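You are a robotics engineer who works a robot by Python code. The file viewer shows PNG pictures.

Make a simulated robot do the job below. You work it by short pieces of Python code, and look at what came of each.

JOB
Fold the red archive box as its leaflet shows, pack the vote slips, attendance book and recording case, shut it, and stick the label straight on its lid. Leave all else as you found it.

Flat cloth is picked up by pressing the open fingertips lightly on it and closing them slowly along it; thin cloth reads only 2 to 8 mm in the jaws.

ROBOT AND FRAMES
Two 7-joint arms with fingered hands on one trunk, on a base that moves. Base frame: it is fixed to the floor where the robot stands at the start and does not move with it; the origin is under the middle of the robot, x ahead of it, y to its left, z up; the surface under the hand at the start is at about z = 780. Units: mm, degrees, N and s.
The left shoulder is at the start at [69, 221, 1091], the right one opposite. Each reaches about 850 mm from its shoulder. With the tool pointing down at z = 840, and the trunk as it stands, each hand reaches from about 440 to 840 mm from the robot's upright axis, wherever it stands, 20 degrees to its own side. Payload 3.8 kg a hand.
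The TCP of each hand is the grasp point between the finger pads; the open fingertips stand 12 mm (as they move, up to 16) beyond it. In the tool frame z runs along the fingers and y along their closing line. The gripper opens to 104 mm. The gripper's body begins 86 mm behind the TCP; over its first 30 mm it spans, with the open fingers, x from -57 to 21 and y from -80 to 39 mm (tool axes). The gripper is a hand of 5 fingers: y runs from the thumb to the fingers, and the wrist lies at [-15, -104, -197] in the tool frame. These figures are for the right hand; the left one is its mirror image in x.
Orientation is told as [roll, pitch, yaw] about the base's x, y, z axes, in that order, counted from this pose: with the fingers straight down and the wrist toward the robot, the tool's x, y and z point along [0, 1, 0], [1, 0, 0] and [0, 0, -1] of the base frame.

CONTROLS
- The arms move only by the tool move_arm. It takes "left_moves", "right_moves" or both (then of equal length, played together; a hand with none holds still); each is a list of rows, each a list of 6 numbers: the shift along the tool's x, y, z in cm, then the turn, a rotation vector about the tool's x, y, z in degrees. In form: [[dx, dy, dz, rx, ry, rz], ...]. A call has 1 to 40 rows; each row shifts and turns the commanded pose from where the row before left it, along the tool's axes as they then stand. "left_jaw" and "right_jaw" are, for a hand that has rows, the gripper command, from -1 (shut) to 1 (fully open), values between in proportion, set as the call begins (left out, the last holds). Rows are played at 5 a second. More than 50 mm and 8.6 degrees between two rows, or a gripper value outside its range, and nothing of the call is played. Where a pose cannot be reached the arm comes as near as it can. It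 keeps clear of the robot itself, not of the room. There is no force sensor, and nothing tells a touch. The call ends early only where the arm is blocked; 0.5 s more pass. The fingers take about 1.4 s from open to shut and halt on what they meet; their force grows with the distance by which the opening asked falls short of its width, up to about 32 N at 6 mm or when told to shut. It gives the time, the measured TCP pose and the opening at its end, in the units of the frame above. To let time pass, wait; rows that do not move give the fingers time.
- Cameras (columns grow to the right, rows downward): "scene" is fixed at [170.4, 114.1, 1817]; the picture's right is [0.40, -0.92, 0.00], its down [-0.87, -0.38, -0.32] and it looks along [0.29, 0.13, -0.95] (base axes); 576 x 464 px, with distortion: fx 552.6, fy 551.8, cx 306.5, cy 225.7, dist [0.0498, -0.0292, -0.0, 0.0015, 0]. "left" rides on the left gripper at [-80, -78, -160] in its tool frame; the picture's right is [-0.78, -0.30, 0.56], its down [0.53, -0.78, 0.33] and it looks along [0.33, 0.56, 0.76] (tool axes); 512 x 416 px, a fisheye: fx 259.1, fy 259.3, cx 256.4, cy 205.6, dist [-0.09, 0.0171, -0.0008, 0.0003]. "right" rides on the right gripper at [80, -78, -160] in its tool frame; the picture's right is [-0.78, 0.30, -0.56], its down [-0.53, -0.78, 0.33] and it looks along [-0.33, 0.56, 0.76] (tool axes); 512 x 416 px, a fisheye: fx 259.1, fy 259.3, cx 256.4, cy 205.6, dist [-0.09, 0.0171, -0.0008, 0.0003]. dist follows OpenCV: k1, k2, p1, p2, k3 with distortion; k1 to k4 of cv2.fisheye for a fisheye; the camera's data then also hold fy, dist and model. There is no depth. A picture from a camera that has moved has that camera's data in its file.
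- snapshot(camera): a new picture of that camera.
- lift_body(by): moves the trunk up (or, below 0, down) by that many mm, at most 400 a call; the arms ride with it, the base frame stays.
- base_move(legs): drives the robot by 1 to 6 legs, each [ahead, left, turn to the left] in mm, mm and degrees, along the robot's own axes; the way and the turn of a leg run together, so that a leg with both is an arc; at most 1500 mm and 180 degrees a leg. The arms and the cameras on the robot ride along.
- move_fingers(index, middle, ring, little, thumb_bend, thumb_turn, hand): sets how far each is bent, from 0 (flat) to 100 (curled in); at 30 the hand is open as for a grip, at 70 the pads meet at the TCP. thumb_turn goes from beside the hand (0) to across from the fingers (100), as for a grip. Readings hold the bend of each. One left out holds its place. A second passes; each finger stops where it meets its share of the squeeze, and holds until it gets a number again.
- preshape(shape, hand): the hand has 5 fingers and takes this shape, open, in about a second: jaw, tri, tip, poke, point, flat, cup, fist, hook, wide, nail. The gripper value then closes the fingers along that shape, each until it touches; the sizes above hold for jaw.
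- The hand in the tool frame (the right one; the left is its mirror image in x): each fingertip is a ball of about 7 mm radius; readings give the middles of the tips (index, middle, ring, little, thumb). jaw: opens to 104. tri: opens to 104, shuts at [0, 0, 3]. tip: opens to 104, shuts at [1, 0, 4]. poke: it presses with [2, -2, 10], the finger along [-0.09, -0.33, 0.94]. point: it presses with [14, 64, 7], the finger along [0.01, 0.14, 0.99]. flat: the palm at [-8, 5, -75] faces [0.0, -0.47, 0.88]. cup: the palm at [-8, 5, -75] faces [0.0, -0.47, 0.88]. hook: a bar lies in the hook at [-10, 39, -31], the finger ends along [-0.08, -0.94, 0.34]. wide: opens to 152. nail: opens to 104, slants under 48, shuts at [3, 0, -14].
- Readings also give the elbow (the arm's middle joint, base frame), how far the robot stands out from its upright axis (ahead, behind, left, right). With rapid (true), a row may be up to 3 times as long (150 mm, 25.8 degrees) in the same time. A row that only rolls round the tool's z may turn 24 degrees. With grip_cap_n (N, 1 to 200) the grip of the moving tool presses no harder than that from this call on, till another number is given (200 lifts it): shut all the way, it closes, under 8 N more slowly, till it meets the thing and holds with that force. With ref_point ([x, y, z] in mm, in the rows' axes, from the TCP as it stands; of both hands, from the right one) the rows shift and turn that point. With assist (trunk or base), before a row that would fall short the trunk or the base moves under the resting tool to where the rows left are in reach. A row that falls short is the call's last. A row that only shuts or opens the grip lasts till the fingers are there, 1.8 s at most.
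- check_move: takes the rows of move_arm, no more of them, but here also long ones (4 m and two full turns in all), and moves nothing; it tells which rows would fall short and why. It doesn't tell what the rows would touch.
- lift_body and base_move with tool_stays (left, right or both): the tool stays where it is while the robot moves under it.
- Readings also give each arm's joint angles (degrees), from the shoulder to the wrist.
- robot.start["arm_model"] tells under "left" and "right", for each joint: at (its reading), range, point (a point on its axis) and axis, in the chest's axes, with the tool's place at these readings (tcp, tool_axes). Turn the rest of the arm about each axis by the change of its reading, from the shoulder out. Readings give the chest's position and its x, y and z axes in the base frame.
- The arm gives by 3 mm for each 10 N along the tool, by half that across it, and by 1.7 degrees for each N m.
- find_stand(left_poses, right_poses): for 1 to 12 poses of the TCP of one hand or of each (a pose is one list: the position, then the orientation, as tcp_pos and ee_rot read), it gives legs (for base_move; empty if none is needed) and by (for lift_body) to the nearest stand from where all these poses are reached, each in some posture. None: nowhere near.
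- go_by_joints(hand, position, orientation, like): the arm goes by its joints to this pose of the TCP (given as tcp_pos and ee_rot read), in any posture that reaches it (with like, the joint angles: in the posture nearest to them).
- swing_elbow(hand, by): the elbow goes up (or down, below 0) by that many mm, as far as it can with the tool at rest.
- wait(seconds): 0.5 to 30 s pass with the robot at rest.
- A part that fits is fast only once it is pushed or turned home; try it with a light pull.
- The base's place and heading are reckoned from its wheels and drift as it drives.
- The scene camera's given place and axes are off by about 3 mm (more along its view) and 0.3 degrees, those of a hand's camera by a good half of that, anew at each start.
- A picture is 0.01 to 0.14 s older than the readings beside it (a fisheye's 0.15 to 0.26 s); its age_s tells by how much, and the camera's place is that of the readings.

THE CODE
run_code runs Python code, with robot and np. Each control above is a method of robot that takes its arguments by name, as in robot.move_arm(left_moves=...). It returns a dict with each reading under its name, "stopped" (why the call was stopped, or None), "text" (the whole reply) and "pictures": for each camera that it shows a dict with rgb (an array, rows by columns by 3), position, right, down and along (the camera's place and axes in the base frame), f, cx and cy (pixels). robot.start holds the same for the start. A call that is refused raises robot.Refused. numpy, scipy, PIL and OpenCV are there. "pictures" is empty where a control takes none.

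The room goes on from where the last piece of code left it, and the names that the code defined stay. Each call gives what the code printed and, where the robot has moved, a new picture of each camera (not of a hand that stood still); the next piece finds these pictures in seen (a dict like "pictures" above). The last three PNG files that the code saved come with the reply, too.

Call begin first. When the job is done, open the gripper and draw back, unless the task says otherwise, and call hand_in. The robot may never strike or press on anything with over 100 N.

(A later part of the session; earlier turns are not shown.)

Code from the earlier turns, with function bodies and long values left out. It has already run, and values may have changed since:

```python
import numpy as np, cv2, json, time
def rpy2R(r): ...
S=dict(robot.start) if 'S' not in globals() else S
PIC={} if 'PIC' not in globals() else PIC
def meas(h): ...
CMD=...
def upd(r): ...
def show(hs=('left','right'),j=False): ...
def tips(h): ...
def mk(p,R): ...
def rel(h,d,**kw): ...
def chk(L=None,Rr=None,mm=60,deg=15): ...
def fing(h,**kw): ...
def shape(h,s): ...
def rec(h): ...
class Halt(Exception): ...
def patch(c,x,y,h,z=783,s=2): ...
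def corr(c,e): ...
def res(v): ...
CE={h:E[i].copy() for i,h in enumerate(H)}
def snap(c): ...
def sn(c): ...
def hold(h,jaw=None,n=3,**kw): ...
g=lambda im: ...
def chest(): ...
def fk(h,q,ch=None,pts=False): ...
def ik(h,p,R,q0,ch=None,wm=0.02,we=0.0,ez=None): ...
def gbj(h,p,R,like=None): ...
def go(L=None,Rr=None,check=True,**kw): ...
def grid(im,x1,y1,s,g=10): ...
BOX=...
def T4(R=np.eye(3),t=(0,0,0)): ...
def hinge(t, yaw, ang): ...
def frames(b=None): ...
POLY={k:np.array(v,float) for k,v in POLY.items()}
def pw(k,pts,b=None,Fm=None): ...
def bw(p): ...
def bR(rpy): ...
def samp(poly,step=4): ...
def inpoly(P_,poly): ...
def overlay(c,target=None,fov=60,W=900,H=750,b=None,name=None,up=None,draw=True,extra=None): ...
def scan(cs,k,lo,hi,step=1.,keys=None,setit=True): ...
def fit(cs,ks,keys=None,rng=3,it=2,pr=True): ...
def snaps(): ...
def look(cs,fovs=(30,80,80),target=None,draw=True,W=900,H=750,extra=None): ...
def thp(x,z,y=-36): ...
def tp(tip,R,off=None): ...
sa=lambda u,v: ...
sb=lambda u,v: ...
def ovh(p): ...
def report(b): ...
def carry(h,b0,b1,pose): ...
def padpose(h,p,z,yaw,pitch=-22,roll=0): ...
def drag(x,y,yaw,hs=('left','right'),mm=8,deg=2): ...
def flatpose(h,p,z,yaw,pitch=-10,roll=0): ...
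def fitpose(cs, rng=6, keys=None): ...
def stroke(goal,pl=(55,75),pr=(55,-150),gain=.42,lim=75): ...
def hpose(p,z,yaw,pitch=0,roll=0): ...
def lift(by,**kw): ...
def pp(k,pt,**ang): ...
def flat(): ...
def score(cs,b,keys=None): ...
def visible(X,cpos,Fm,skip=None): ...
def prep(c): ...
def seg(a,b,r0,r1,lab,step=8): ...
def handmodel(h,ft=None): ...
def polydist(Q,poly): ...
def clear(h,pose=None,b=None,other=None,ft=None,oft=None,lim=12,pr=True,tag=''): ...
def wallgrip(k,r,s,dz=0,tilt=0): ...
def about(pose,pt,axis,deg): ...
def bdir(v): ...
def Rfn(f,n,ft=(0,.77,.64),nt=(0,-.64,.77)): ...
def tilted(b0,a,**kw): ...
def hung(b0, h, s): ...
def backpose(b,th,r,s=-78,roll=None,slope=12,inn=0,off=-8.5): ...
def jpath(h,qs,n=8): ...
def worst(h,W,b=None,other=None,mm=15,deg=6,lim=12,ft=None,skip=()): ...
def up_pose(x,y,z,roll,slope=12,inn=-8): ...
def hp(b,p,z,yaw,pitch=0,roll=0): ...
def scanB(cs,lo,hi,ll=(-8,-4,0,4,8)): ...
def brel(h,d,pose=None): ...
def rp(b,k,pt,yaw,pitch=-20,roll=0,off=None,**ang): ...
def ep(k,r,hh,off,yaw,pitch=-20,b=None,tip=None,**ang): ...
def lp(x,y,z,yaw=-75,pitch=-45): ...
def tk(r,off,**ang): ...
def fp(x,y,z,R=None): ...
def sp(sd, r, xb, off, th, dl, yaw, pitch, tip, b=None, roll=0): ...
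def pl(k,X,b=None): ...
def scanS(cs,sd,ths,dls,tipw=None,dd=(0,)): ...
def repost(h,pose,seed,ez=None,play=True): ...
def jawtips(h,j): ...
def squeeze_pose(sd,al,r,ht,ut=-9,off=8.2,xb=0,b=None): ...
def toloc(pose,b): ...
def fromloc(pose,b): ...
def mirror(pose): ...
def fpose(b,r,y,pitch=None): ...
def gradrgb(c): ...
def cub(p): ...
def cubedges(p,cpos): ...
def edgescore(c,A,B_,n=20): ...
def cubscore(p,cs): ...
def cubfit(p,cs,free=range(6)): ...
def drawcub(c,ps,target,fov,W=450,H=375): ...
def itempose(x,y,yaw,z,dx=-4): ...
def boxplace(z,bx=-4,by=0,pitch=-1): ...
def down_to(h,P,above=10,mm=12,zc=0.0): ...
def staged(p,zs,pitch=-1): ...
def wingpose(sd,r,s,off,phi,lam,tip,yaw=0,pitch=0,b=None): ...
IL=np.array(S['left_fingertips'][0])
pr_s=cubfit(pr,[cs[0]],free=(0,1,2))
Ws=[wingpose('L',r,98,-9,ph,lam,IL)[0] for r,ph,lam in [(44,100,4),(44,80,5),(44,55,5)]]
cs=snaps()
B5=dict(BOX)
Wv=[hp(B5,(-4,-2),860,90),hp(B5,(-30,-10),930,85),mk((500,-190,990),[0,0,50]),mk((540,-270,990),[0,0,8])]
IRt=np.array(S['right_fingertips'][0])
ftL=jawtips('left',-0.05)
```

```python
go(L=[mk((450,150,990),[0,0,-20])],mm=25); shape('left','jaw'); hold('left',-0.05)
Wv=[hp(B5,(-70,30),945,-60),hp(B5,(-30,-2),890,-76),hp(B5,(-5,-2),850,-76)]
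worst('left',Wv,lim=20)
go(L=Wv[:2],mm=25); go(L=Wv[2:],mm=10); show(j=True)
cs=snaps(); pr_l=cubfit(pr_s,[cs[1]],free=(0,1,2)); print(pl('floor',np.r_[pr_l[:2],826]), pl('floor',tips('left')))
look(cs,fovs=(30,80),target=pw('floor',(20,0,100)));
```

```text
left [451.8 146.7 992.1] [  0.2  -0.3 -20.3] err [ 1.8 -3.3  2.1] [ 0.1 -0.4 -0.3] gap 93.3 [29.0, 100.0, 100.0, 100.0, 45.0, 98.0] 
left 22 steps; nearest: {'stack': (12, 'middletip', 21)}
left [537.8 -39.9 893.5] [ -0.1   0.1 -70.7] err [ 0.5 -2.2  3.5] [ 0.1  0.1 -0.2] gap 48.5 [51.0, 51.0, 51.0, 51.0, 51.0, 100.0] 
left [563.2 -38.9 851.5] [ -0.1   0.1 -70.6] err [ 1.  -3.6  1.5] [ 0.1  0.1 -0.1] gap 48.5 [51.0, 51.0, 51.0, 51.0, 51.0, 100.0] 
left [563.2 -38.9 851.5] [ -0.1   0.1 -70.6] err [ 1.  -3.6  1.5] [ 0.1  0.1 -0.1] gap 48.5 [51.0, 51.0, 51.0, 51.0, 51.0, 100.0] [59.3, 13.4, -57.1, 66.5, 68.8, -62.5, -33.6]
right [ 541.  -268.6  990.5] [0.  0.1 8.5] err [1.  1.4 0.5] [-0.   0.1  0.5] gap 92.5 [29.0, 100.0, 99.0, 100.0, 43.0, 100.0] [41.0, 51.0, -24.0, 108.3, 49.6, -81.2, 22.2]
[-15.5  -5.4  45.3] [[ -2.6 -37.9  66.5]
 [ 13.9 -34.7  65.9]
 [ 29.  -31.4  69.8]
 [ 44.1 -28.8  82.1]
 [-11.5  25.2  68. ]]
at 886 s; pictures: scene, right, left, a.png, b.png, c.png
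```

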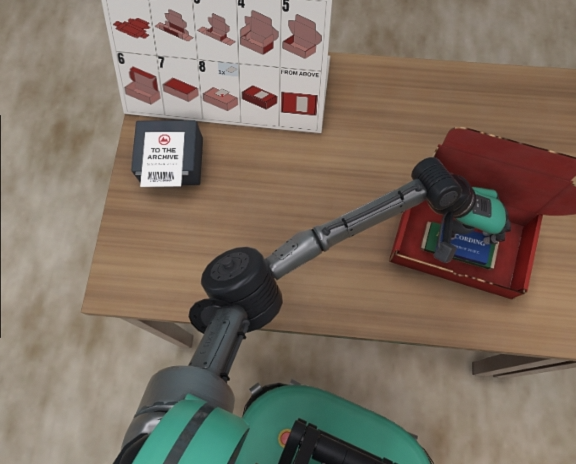

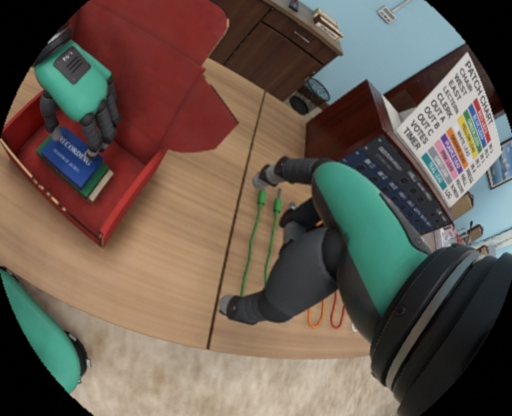

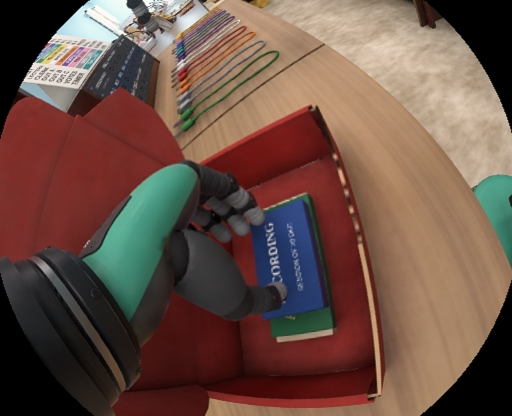

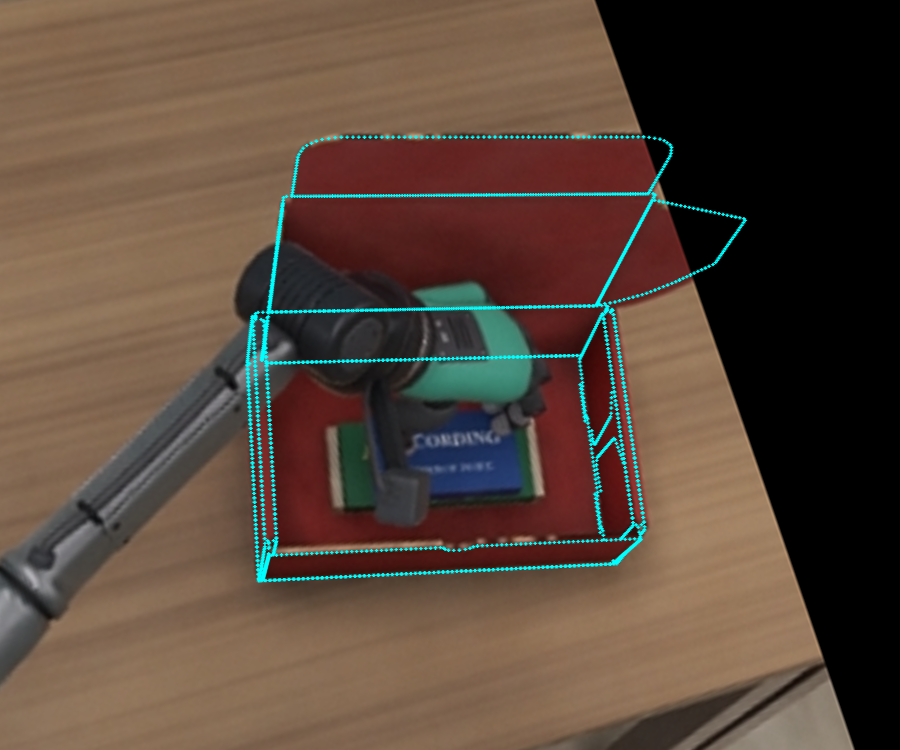

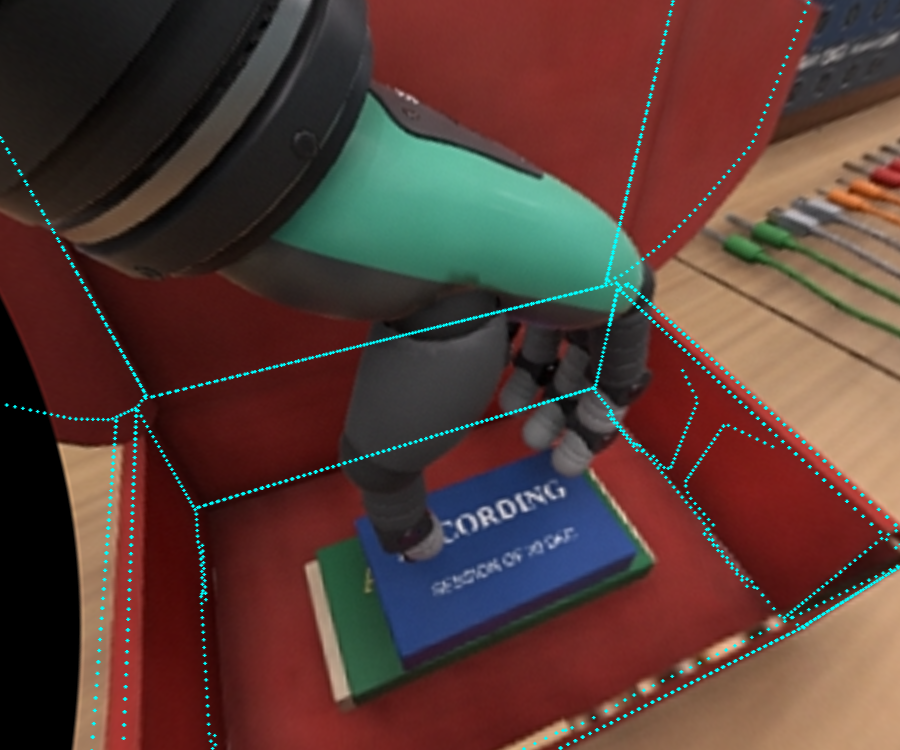

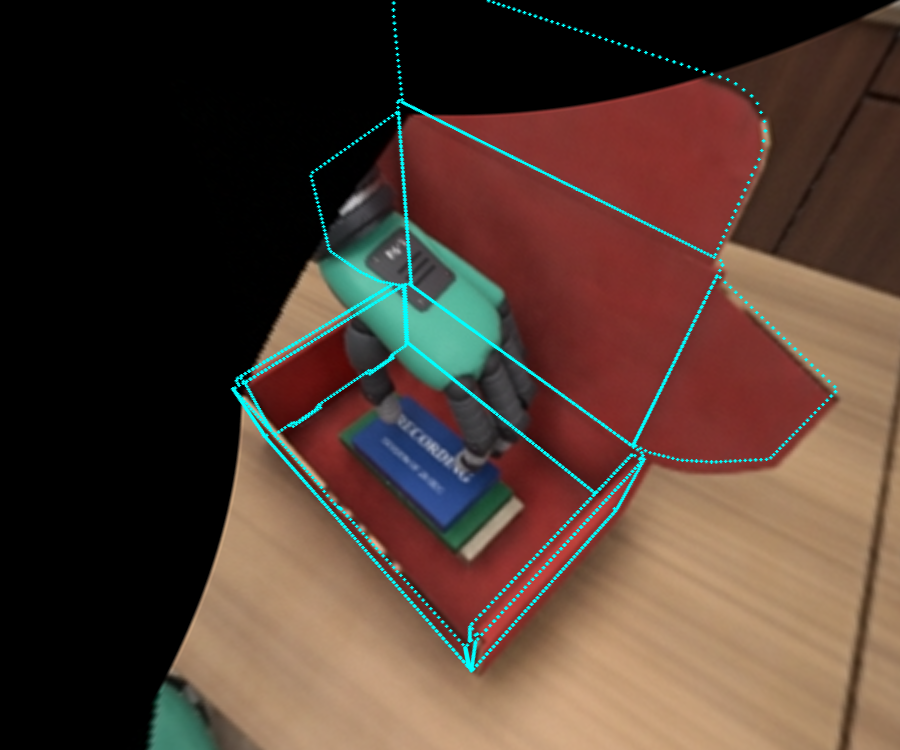

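```python
b0=dict(BOX); res=[]
for c in cs:
    fit([c],['x','y','yaw']); res.append([BOX[k] for k in ('x','y','yaw')]); BOX.update(b0)
res=np.array(res); SHIFT=np.r_[res[1:,:2].mean(0)-res[0,:2],0]; print(SHIFT)
def snap(c):
    r=upd(robot.snapshot(camera=c)); PIC[c]=corr(r['pictures'][c],CE[c])
    if c=='scene': PIC[c]['position']=PIC[c]['position']+SHIFT
    return PIC[c]
go(L=[hp(B5,(-11,-2),843,-76)],mm=4); HL=hp(B5,(-11,-2),832,-76); go(L=[HL],mm=3,tol=12)
cs=snaps(); fit(cs,['x','y','yaw','B','lid','wR']); B5=dict(BOX)
P0,b=wingpose('R',52,98,-24,0,0,IRt,pitch=6)
Wv=[(P0[0]+[0,-40,15],P0[1]),P0]
worst('right',Wv,lim=25); chk(Rr=Wv)
plan=[(52,98,-8.5,0,0,6),(52,98,-8.5,10,6,4),(51,98,-8.5,25,12,2),(50,98,-8.5,45,14,0)]
Ws=[wingpose('R',*a[:5],IRt,pitch=a[5])[0] for a in plan]
Pl,b=wingpose('R',44,98,-9,119,2,IRt); clear('right',Pl,b,lim=40); clear('left',b=b,lim=30);
```

```text
{'x': 566.8, 'y': -33.7, 'yaw': 5.6} 377
{'x': 566.9, 'y': -36.1, 'yaw': 5.2} 628
{'x': 566.1, 'y': -37.2, 'yaw': 5.3} 422
[-0.3 -3.   0. ]
left [557.7 -39.5 845.5] [  0.    0.1 -70.6] err [ 1.5 -3.7  2.5] [ 0.1  0.  -0.1] gap 48.5 [51.0, 51.0, 51.0, 51.0, 51.0, 100.0] 
left [558.7 -39.  838.1] [  0.1  -0.1 -70.6] err [ 2.5 -3.2  6.1] [-0.1 -0.1 -0.1] gap 48.9 [51.0, 52.0, 51.0, 51.0, 51.0, 100.0] 
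{'x': 566.8, 'y': -37.6, 'yaw': 5.4, 'B': 87.4, 'lid': 2.8, 'wR': 6.1} 1314
right 9 steps; nearest: {'wR': (10, 'middle', 8)}
3 every row is in reach
right fingertips at the last pose, as now bent (base frame): [[685.0, -185.0, 952.0], [625.0, -215.0, 1017.0], [624.0, -230.0, 1022.0], [625.0, -243.0, 1026.0], [581.0, -210.0, 961.0]]
 r lid:index 33,indextip 35 | wR:index 1,indextip 1 | tuck:index 38
 l lid:palm 23,little 25 | wL:wrist 7 | stack:indextip -5,middletip -4,thumbtip -4
at 888 s; pictures: scene, left
```

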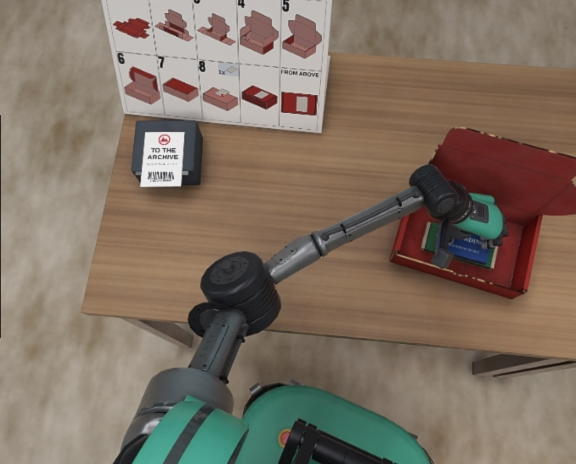

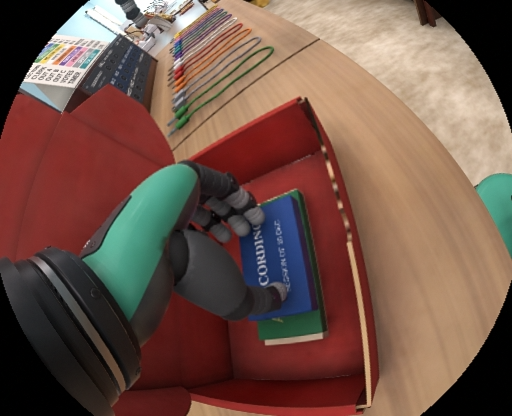

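```python
go(Rr=Wv[:1],mm=25); go(Rr=Wv[1:],mm=12)
go(Rr=Ws,mm=6,deg=2); show(j=True)
BOX.update(wR=45,lid=15)
cs=snaps(); scan(cs,'lid',0,35,1,keys=['lid','tuck']); scan(cs,'wR',10,75,1); fit(cs,['B','lid','wR','tuck'])
print(pl('wR',tips('right')[0]))
look(cs,fovs=(30,80),target=pw('floor',(60,-60,160)));
```

```text
right [ 625.5 -247.   972.7] [-0.2  6.3  5.5] err [ 1.4 -1.4 -0.6] [-0.2  0.3  0.1] gap 92.5 [29.0, 100.0, 99.0, 100.0, 43.0, 100.0] 
right [ 624.4 -204.5  958.6] [-0.2  6.   5.4] err [0.3 1.1 0.3] [-0.2 -0.   0. ] gap 92.5 [29.0, 100.0, 99.0, 100.0, 43.0, 100.0] 
right [ 548.8 -203.7  942.4] [-0.2  0.   5.1] err [ 1.9 -1.5  0.9] [-0.2 -0.  -0.3] gap 95.2 [27.0, 100.0, 99.0, 100.0, 44.0, 98.0] 
left [557.6 -40.1 838.4] [  0.1  -0.2 -70.6] err [ 1.4 -4.3  6.4] [-0.2 -0.2 -0.1] gap 49.6 [51.0, 51.0, 51.0, 51.0, 51.0, 100.0] [57.9, 13.4, -57.3, 66.6, 68.1, -61.0, -34.0]
right [ 548.8 -203.7  942.4] [-0.2  0.   5.1] err [ 1.9 -1.5  0.9] [-0.2 -0.  -0.3] gap 95.2 [27.0, 100.0, 99.0, 100.0, 44.0, 98.0] [41.8, 42.8, -33.7, 107.7, 37.0, -80.4, 32.4]
{'B': 87.4, 'lid': 19.2, 'wR': 35.4, 'tuck': 2.1} 1283
[ 48.1 100.1  -9.9]
at 894 s; pictures: scene, right, a.png, b.png, c.png
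```

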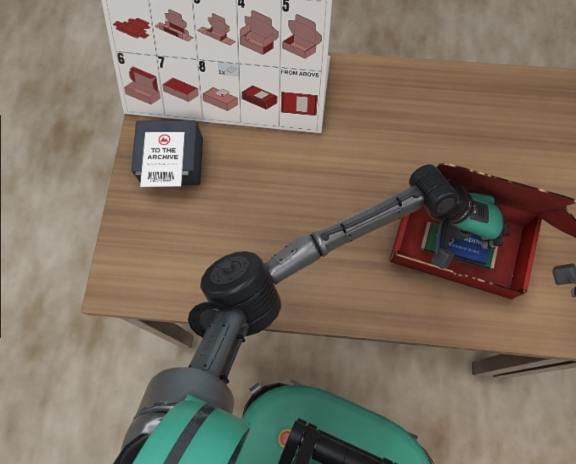

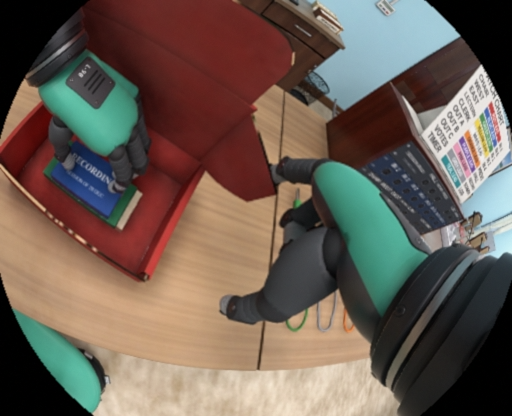

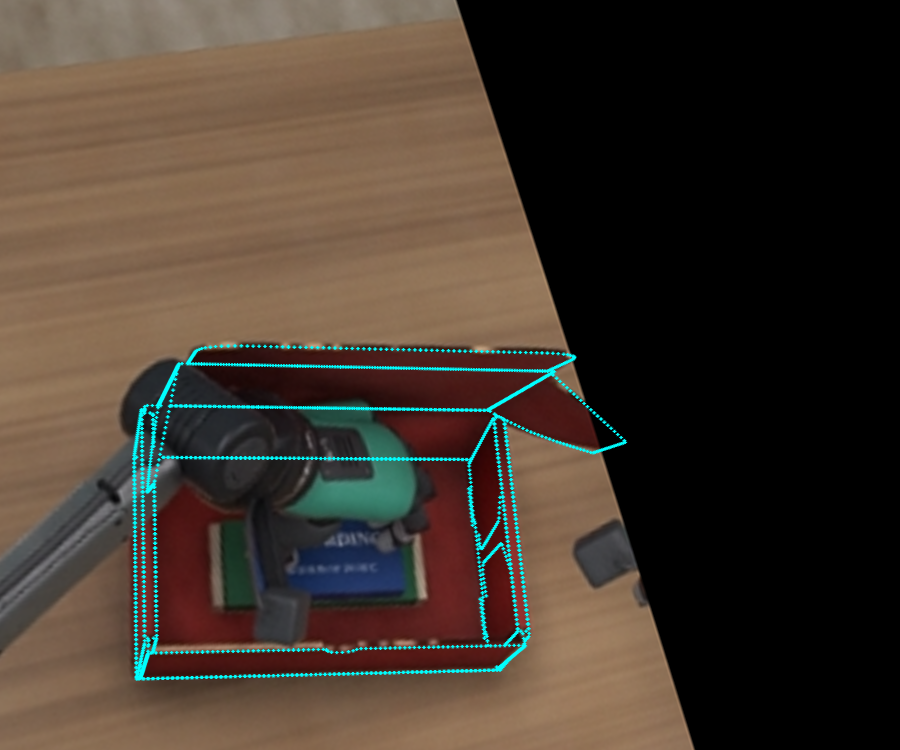

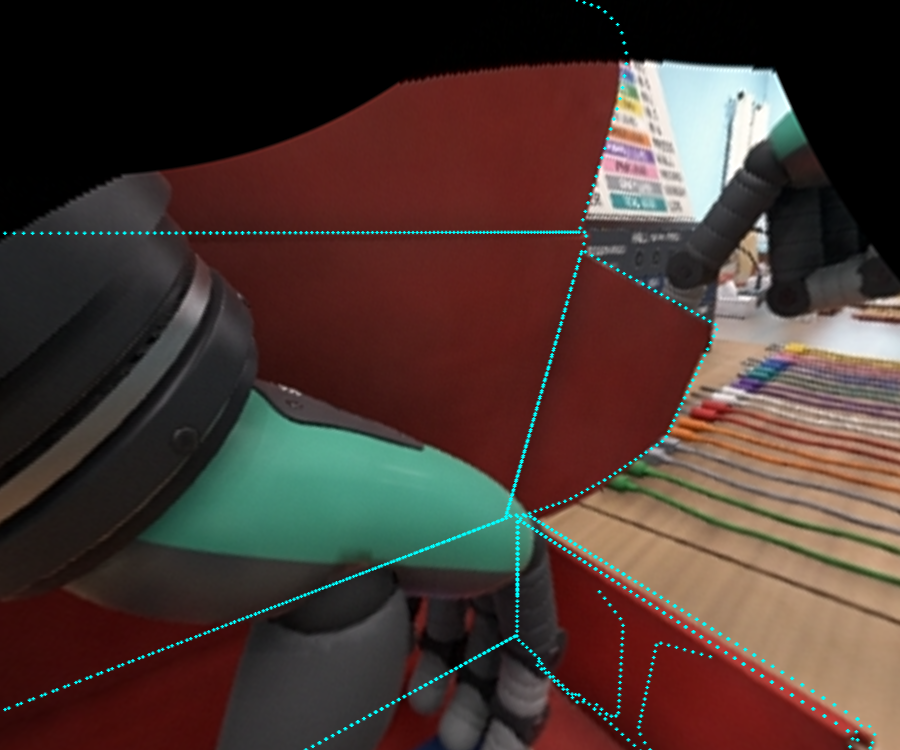

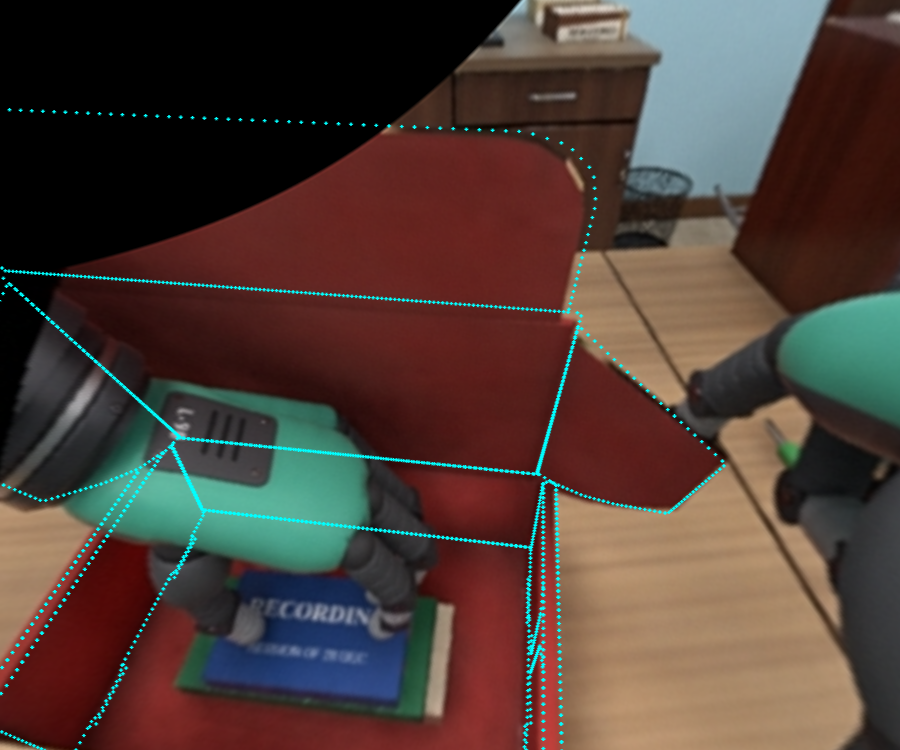

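```python
plan=[(49,98,-9.5,60,15),(47,98,-9.5,75,11),(46,98,-9.5,90,7),(45,98,-9,105,4),(44,98,-9,116,2)]
go(Rr=[wingpose('R',*a,IRt)[0] for a in plan],mm=5,deg=2); show(j=True)
BOX.update(wR=112,lid=6)
cs=snaps(); scan(cs,'lid',-5,25,1,keys=['lid','tuck']); scan(cs,'wR',85,135,1); fit(cs,['B','lid','wR','tuck'])
for c in cs: print(scan([c],'wR',85,135,1,setit=False))
print(pl('wR',tips('right')[0]))
look(cs,fovs=(30,80),target=pw('floor',(60,-60,160)));
```

```text
right [ 549.  -149.4  951.6] [-0.2  0.1  5.3] err [1.8 0.  1.7] [-0.2  0.1 -0.1] gap 92.6 [29.0, 100.0, 99.0, 100.0, 46.0, 98.0] 
left [558.6 -39.7 839.4] [  0.1  -0.2 -70.6] err [ 2.4 -3.9  7.4] [-0.2 -0.2 -0.1] gap 50.6 [51.0, 51.0, 51.0, 51.0, 50.0, 100.0] [57.8, 13.4, -57.3, 66.5, 68.2, -60.9, -34.2]
right [ 549.  -149.4  951.6] [-0.2  0.1  5.3] err [1.8 0.  1.7] [-0.2  0.1 -0.1] gap 92.6 [29.0, 100.0, 99.0, 100.0, 46.0, 98.0] [45.8, 35.4, -38.1, 107.2, 32.1, -85.3, 36.4]
{'B': 87.2, 'lid': 5.5, 'wR': 111.3, 'tuck': 3.0} 1133
(np.float64(108.0), np.float64(22.44071917197494))
(np.float64(107.0), np.float64(35.27806493777699))
(np.float64(112.0), np.float64(48.80301031610786))
[41.2 99.9 -6.6]
at 898 s; pictures: scene, right, a.png, b.png, c.png
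```

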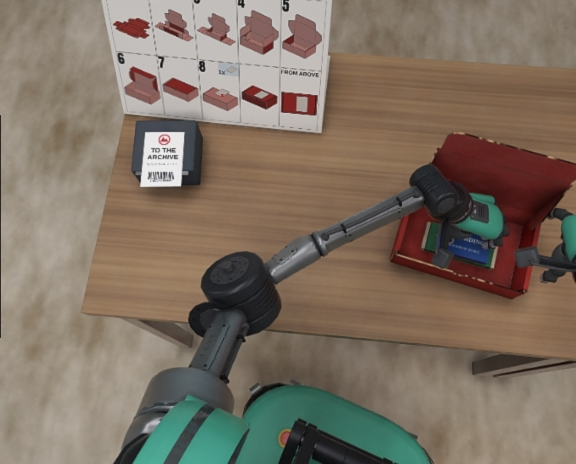

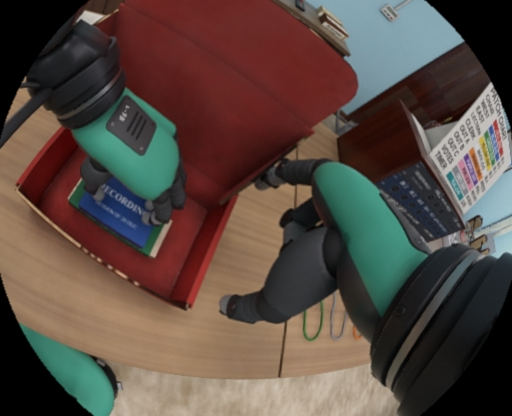

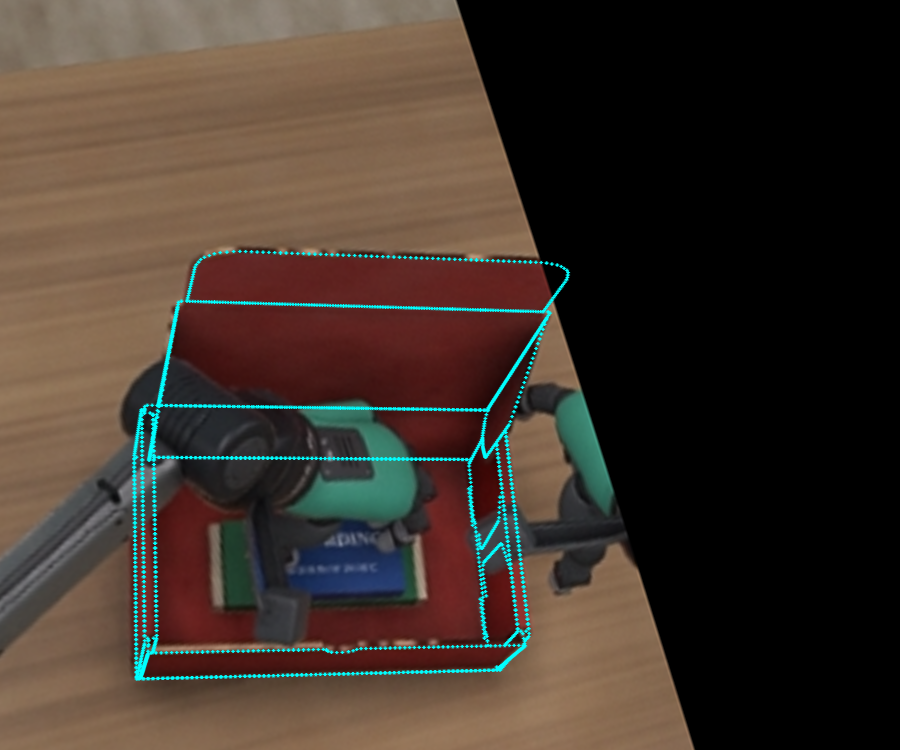

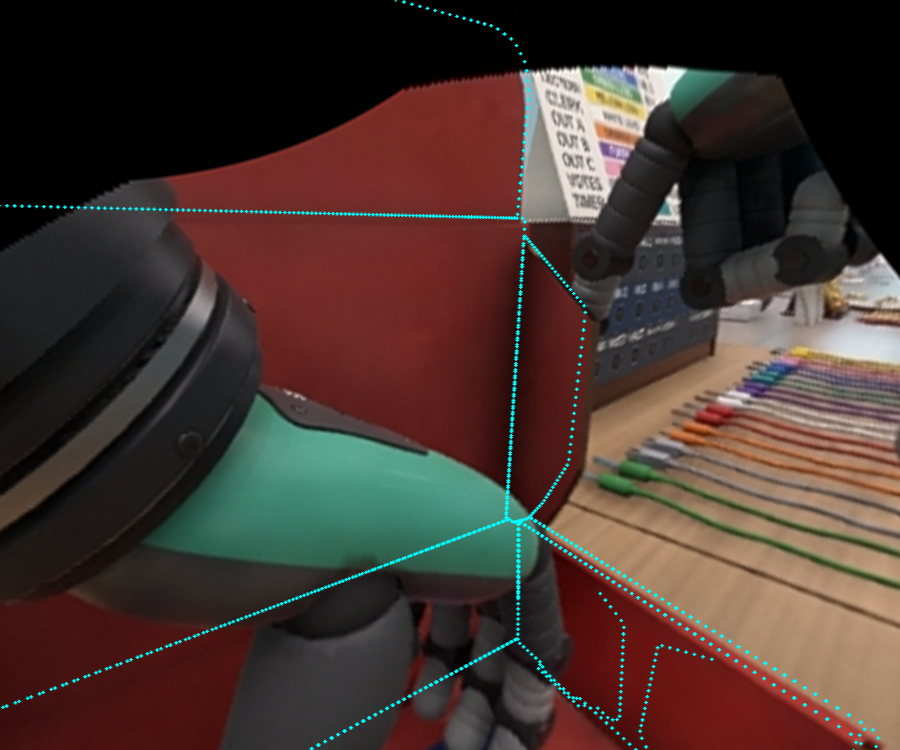

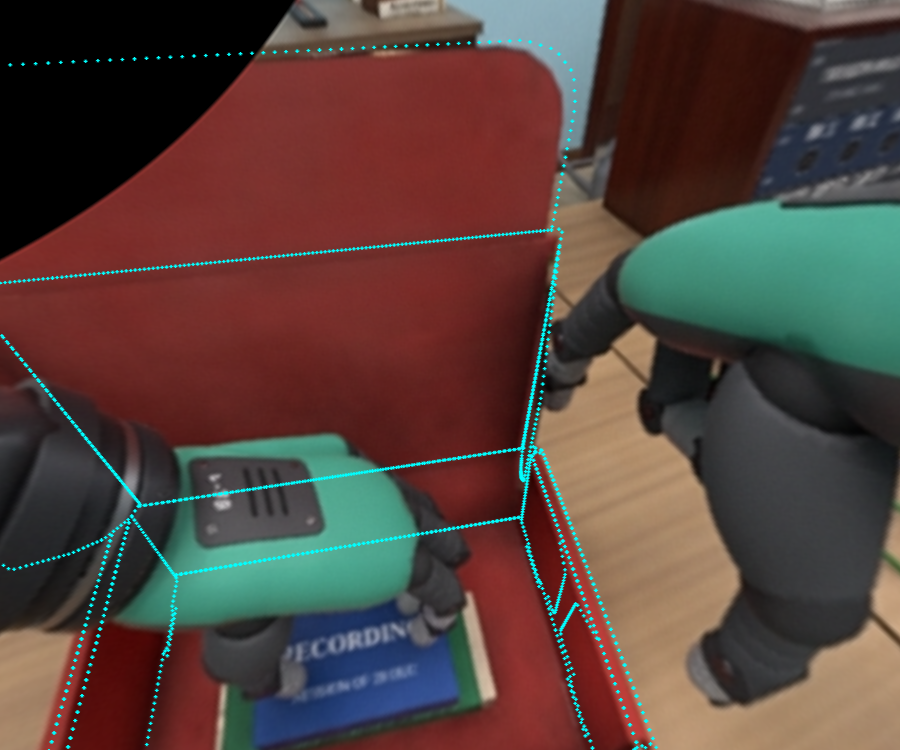

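```python
go(Rr=[wingpose('R',44,98,-9,124,2,IRt)[0]],mm=4,deg=2)
go(Rr=[wingpose('R',44,98,-9,ph,lam,IRt)[0] for ph,lam in [(105,3),(85,4),(55,4)]],mm=6,deg=2)
go(Rr=[(CMD['right'][0]+[-50,-40,50],CMD['right'][1])],mm=15)
BOX.update(wR=80,lid=7)
Wv=[hp(B5,(-13,-2),860,-76),hp(B5,(-50,-2),900,-70),hp(B5,(-90,40),950,-50),mk((450,150,1010),[0,0,-15])]
worst('left',Wv,lim=20)
go(L=Wv[:1],mm=10); go(L=Wv[1:],mm=25); show(j=True)
cs=snaps(); scan(cs,'lid',-5,25,1,keys=['lid','tuck']); scan(cs,'wR',55,100,1); scan(cs,'wL',55,100,1); fit(cs,['x','y','yaw','F','B','lid','wR','wL','tuck'])
for c in cs: print(scan([c],'wR',55,100,1,setit=False),scan([c],'wL',55,100,1,setit=False))
look(cs,fovs=(30,80),target=pw('floor',(60,0,130)));
```

```text
right [ 551.1 -144.7  949.8] [-0.2  0.1  5.3] err [ 2.5 -1.4 -0.2] [-0.2  0.1 -0.1] gap 92.2 [29.0, 100.0, 99.0, 100.0, 46.0, 98.0] 
right [ 561.6 -194.   949.9] [-0.2  0.1  5.6] err [ 1.1 -1.8  0.7] [-0.2  0.1  0.2] gap 92.5 [29.0, 100.0, 99.0, 100.0, 46.0, 98.0] 
right [ 510.6 -230.9  998.6] [-0.2  0.1  5.6] err [ 0.1  1.3 -0.6] [-0.2  0.1  0.2] gap 92.5 [29.0, 100.0, 99.0, 100.0, 46.0, 98.0] 
left 24 steps; nearest: {'stack': (9, 'indextip', 0)}
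left [555.  -41.8 861.5] [  0.    0.2 -70.6] err [ 0.9 -1.   1.5] [ 0.2  0.1 -0. ] gap 49.6 [51.0, 51.0, 51.0, 51.0, 51.0, 100.0] 
left [ 449.2  150.2 1012.7] [  0.   -0.4 -15. ] err [-0.8  0.2  2.7] [-0.1 -0.4  0. ] gap 49.6 [51.0, 51.0, 51.0, 51.0, 51.0, 100.0] 
left [ 449.2  150.2 1012.7] [  0.   -0.4 -15. ] err [-0.8  0.2  2.7] [-0.1 -0.4  0. ] gap 49.6 [51.0, 51.0, 51.0, 51.0, 51.0, 100.0] [49.6, 53.7, -39.7, 130.0, 50.4, -86.6, 42.0]
right [ 511.7 -229.1  998.3] [-0.2  0.1  5.6] err [ 1.2  3.1 -0.9] [-0.2  0.1  0.2] gap 92.5 [29.0, 100.0, 99.0, 100.0, 46.0, 98.0] [40.7, 50.4, -26.8, 117.3, 45.4, -86.4, 32.8]
{'x': 567.7, 'y': -35.8, 'yaw': 5.7, 'F': 88.7, 'B': 88.3, 'lid': 4.6, 'wR': 80.0, 'wL': 77.8, 'tuck': 0.5} 1521
(np.float64(78.0), np.float64(25.11852740949723)) (np.float64(80.0), np.float64(26.84420466846999))
(np.float64(82.0), np.float64(34.70781656023919)) (np.float64(71.0), np.float64(23.716642115773972))
(np.float64(80.0), np.float64(37.87218211566611)) (np.float64(80.0), np.float64(34.89683362877746))
at 907 s; pictures: scene, right, left, a.png, b.png, c.png
```

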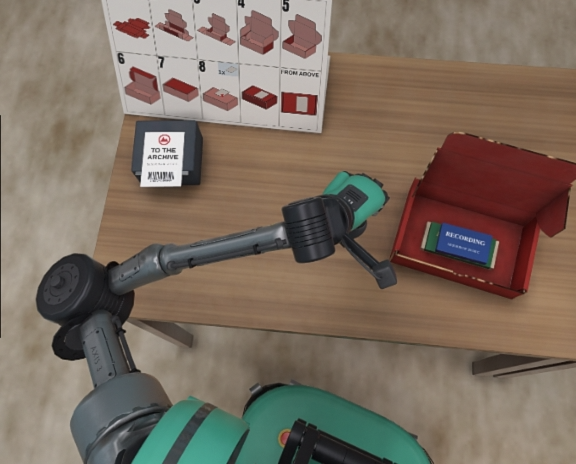

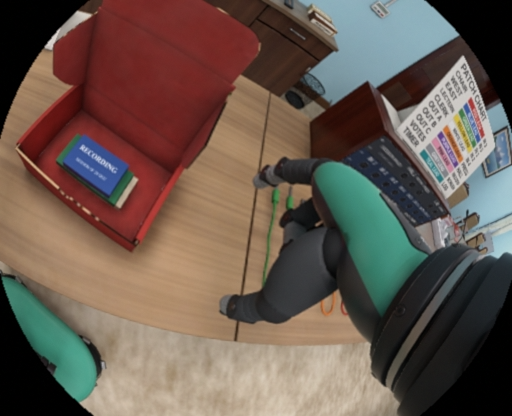

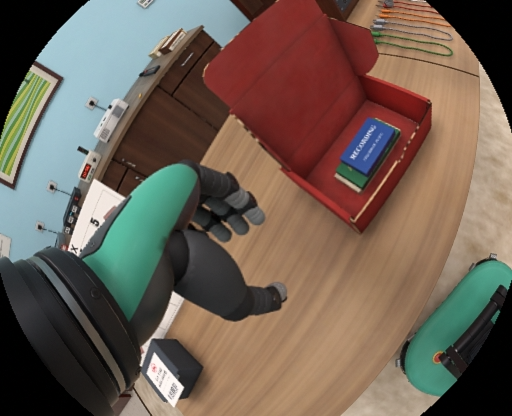

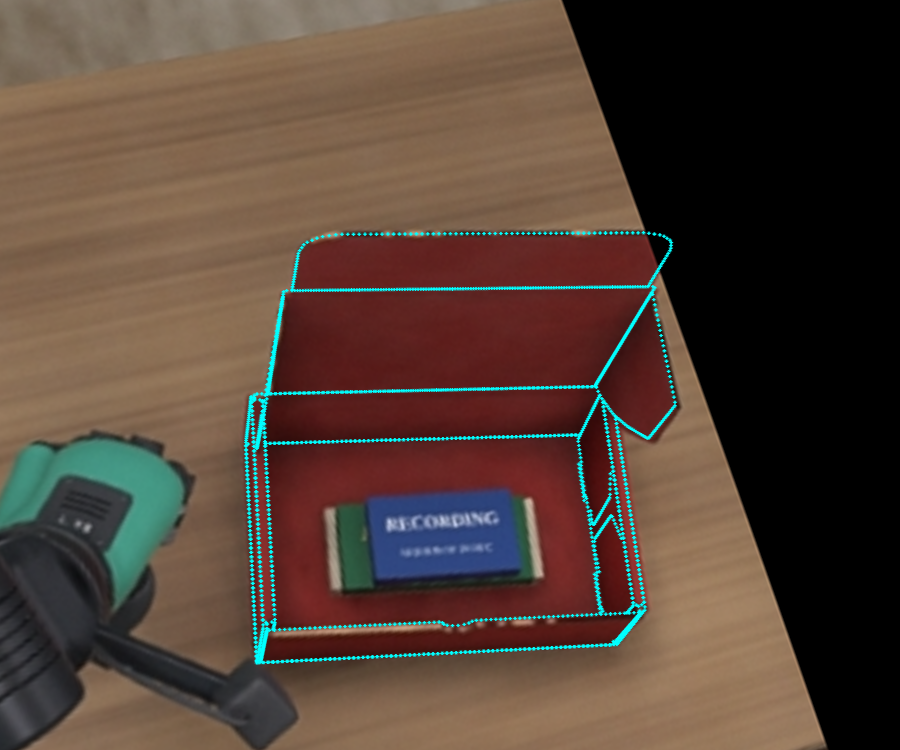

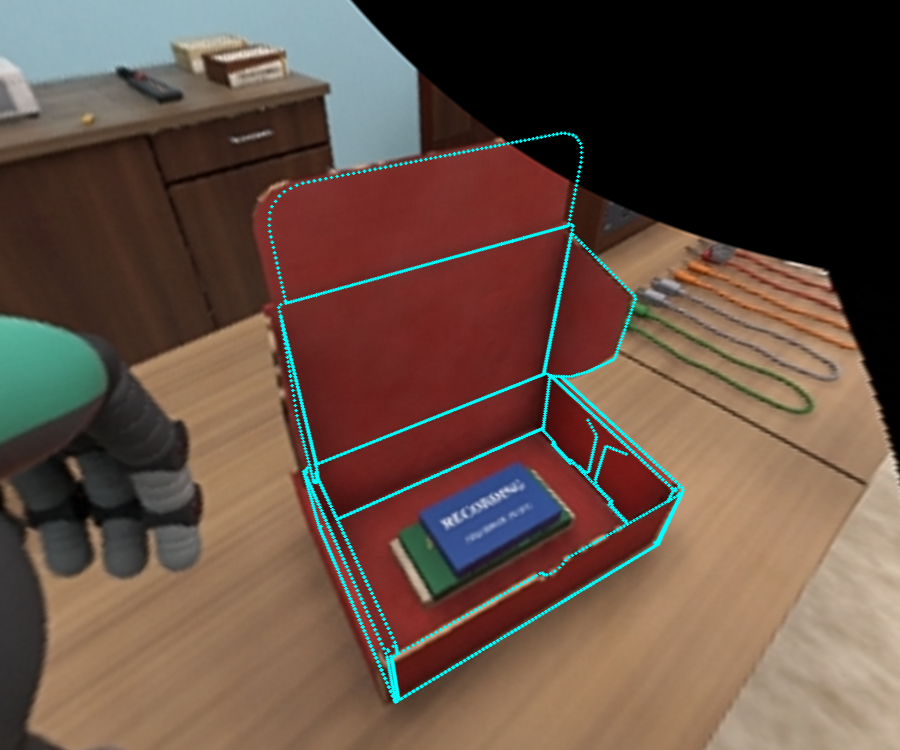

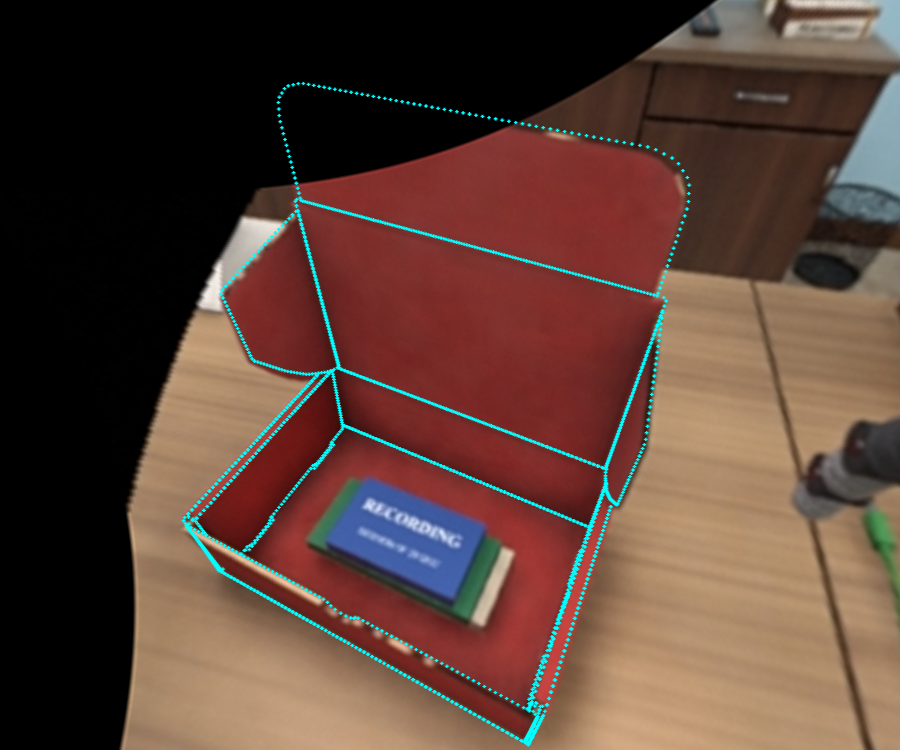

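```python
BOX.update(F=86,wL=80); B6=dict(BOX)
def tuckpose(lam,th,r=48,y=6,dp=0,b=None,dyaw=0):
    b=dict(b or B6); b['lid']=90+lam-b['B']; b['tuck']=th
    X=pw('tuck',(r,y,0),b); R=rpy2R([0,-(lam+th)+dp,b['yaw']+dyaw])
    return (X-R@[0,0,3],R),b
lam0=B6['B']+B6['lid']-90
TP=[(lam0,B6['tuck'],0),(9,6,0),(12,15,0),(13,30,0),(12,50,0),(10,70,0),(6,90,4),(3,102,10)]
q=np.array(S['right_joint angles']); ft=jawtips('right',-1)
for lam,th,dp in TP:
    P_,b=tuckpose(lam,th,dp=dp); q,e,m=ik('right',*P_,q); print((round(lam),round(th)),P_[0].round(),q.round(),round(e,1),fk('right',q,pts=True)[3].round()); clear('right',P_,b,ft=ft,lim=25)
T0=tuckpose(lam0,B6['tuck'])[0]; Tu=(T0[0]-T0[1][:,2]*48,T0[1])
Wv=[mk((540,-130,1110),[0,0,5]),Tu]
worst('right',Wv,ft=jawtips('right',-0.3),lim=25)
chk(Rr=Wv+[T0]+[tuckpose(l,t,dp=dp)[0] for l,t,dp in TP]);
```

```text
(3, 0) [ 634.  -23. 1052.] [ 88.  21. -73.  79.  50. -76.  51.] 0.0 [ 317. -300. 1176.]
 r tuck:indextip -1,middletip -1,ringtip 0
(9, 6) [ 608.  -26. 1049.] [ 88.  30. -80.  97.  38. -72.  65.] 0.0 [ 301. -342. 1173.]
 r tuck:indextip -1,middletip -1,ringtip 0
(12, 15) [ 591.  -28. 1044.] [ 72.  33. -70. 109.  16. -74.  67.] 0.0 [ 279. -356. 1110.]
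 r tuck:indextip -1,middletip -1,ringtip 0
(13, 30) [ 577.  -29. 1035.] [ 55.  34. -65. 116. -13. -69.  71.] 0.0 [ 240. -362. 1046.]
 r tuck:indextip -1,middletip -1,ringtip 0
(12, 50) [ 569.  -30. 1022.] [ 42.  34. -66. 113. -49. -61.  87.] 0.0 [ 201. -361. 1005.]
 r tuck:indextip -1,middletip -1,ringtip 0
(10, 70) [ 569.  -30. 1008.] [ 44.  32. -76. 100. -78. -67. 112.] 0.0 [ 205. -350. 1001.]
 r tuck:indextip -1,middletip -1,ringtip 0
(6, 90) [579. -29. 996.] [  38.   24.  -70.   84. -100.  -70.  126.] 0.0 [ 196. -315.  975.]
 r tuck:indextip -1,middletip -1,ringtip 0
(3, 102) [588. -28. 989.] [  41.   21.  -72.   77. -102.  -73.  131.] 0.0 [ 207. -302.  978.]
 r tuck:indextip -1,middletip -1,ringtip 0
right 21 steps; nearest: {'tuck': (23, 'indextip', 18)}
18 every row is in reach
right fingertips at the last pose, as now bent (base frame): [[581.0, -14.0, 1051.0], [532.0, -43.0, 976.0], [530.0, -58.0, 973.0], [527.0, -72.0, 973.0], [595.0, -27.0, 945.0]]
at 907 s; pictures: scene
```

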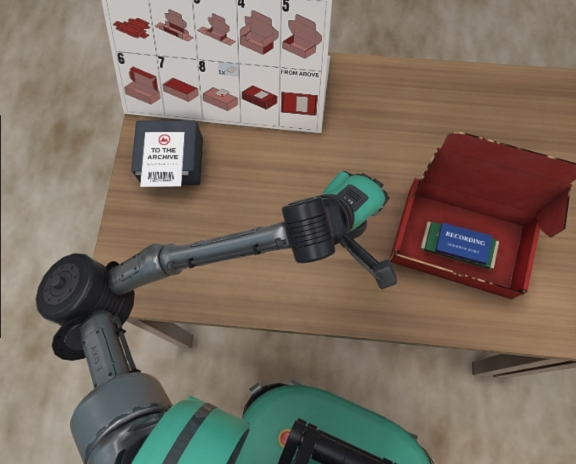

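```python
Lw=mk((500,250,950),[0,-15,-60]); worst('left',[Lw],lim=40); go(L=[Lw],mm=25)
go(Rr=Wv[:1],mm=25); shape('right','tri'); hold('right',-0.25); print(np.array(S['right_fingertips']))
worst('right',[Tu,T0],lim=25)
go(Rr=[Tu],mm=15); show(j=True)
cs=snaps(); 
for c in cs: print(scan([c],'lid',-5,15,.5,keys=['lid','tuck'],setit=False))
look(cs,fovs=(30,80),target=pw('floor',(60,0,200)));
```

```text
left 9 steps; nearest: {}
left [501.9 249.1 951.4] [  0.  -15.2 -60.1] err [ 1.9 -0.9  1.4] [-0.2 -0.1 -0.1] gap 49.6 [51.0, 51.0, 51.0, 51.0, 51.0, 100.0] 
right [ 541.2 -130.3 1109.3] [-0.4  0.1  5. ] err [ 1.2 -0.3 -0.7] [-0.4  0.1  0. ] gap 92.5 [29.0, 100.0, 99.0, 100.0, 46.0, 98.0] 
[[  9.   25.4   4.9]
 [ -9.   26.3   3.8]
 [-24.7  -6.7 -55. ]
 [-36.2  -7.7 -61. ]
 [  0.4 -28.7   2.4]]
right 14 steps; nearest: {'tuck': (13, 'ring', 13)}
right [ 630.8  -21.5 1099.7] [ 0.  -3.2  5.9] err [-0.3  2.  -0.4] [-0.   0.2  0.2] gap 38.9 [55.0, 55.0, 95.0, 96.0, 55.0, 100.0] 
left [502.3 249.3 950.2] [  0.1 -15.1 -60. ] err [ 2.3 -0.7  0.2] [-0.  -0.1  0. ] gap 49.6 [51.0, 51.0, 51.0, 51.0, 51.0, 100.0] [32.1, 64.0, -26.9, 100.0, 104.1, -57.4, -48.4]
right [ 630.8  -21.5 1099.7] [ 0.  -3.2  5.9] err [-0.3  2.  -0.4] [-0.   0.2  0.2] gap 38.9 [55.0, 55.0, 95.0, 96.0, 55.0, 100.0] [76.3, 10.2, -45.8, 77.7, 31.5, -91.5, 36.5]
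(np.float64(4.5), np.float64(63.52460373351296))
(np.float64(5.0), np.float64(75.98964634814915))
(np.float64(4.5), np.float64(47.27479238268491))
at 916 s; pictures: scene, right, left, a.png, b.png, c.png
```

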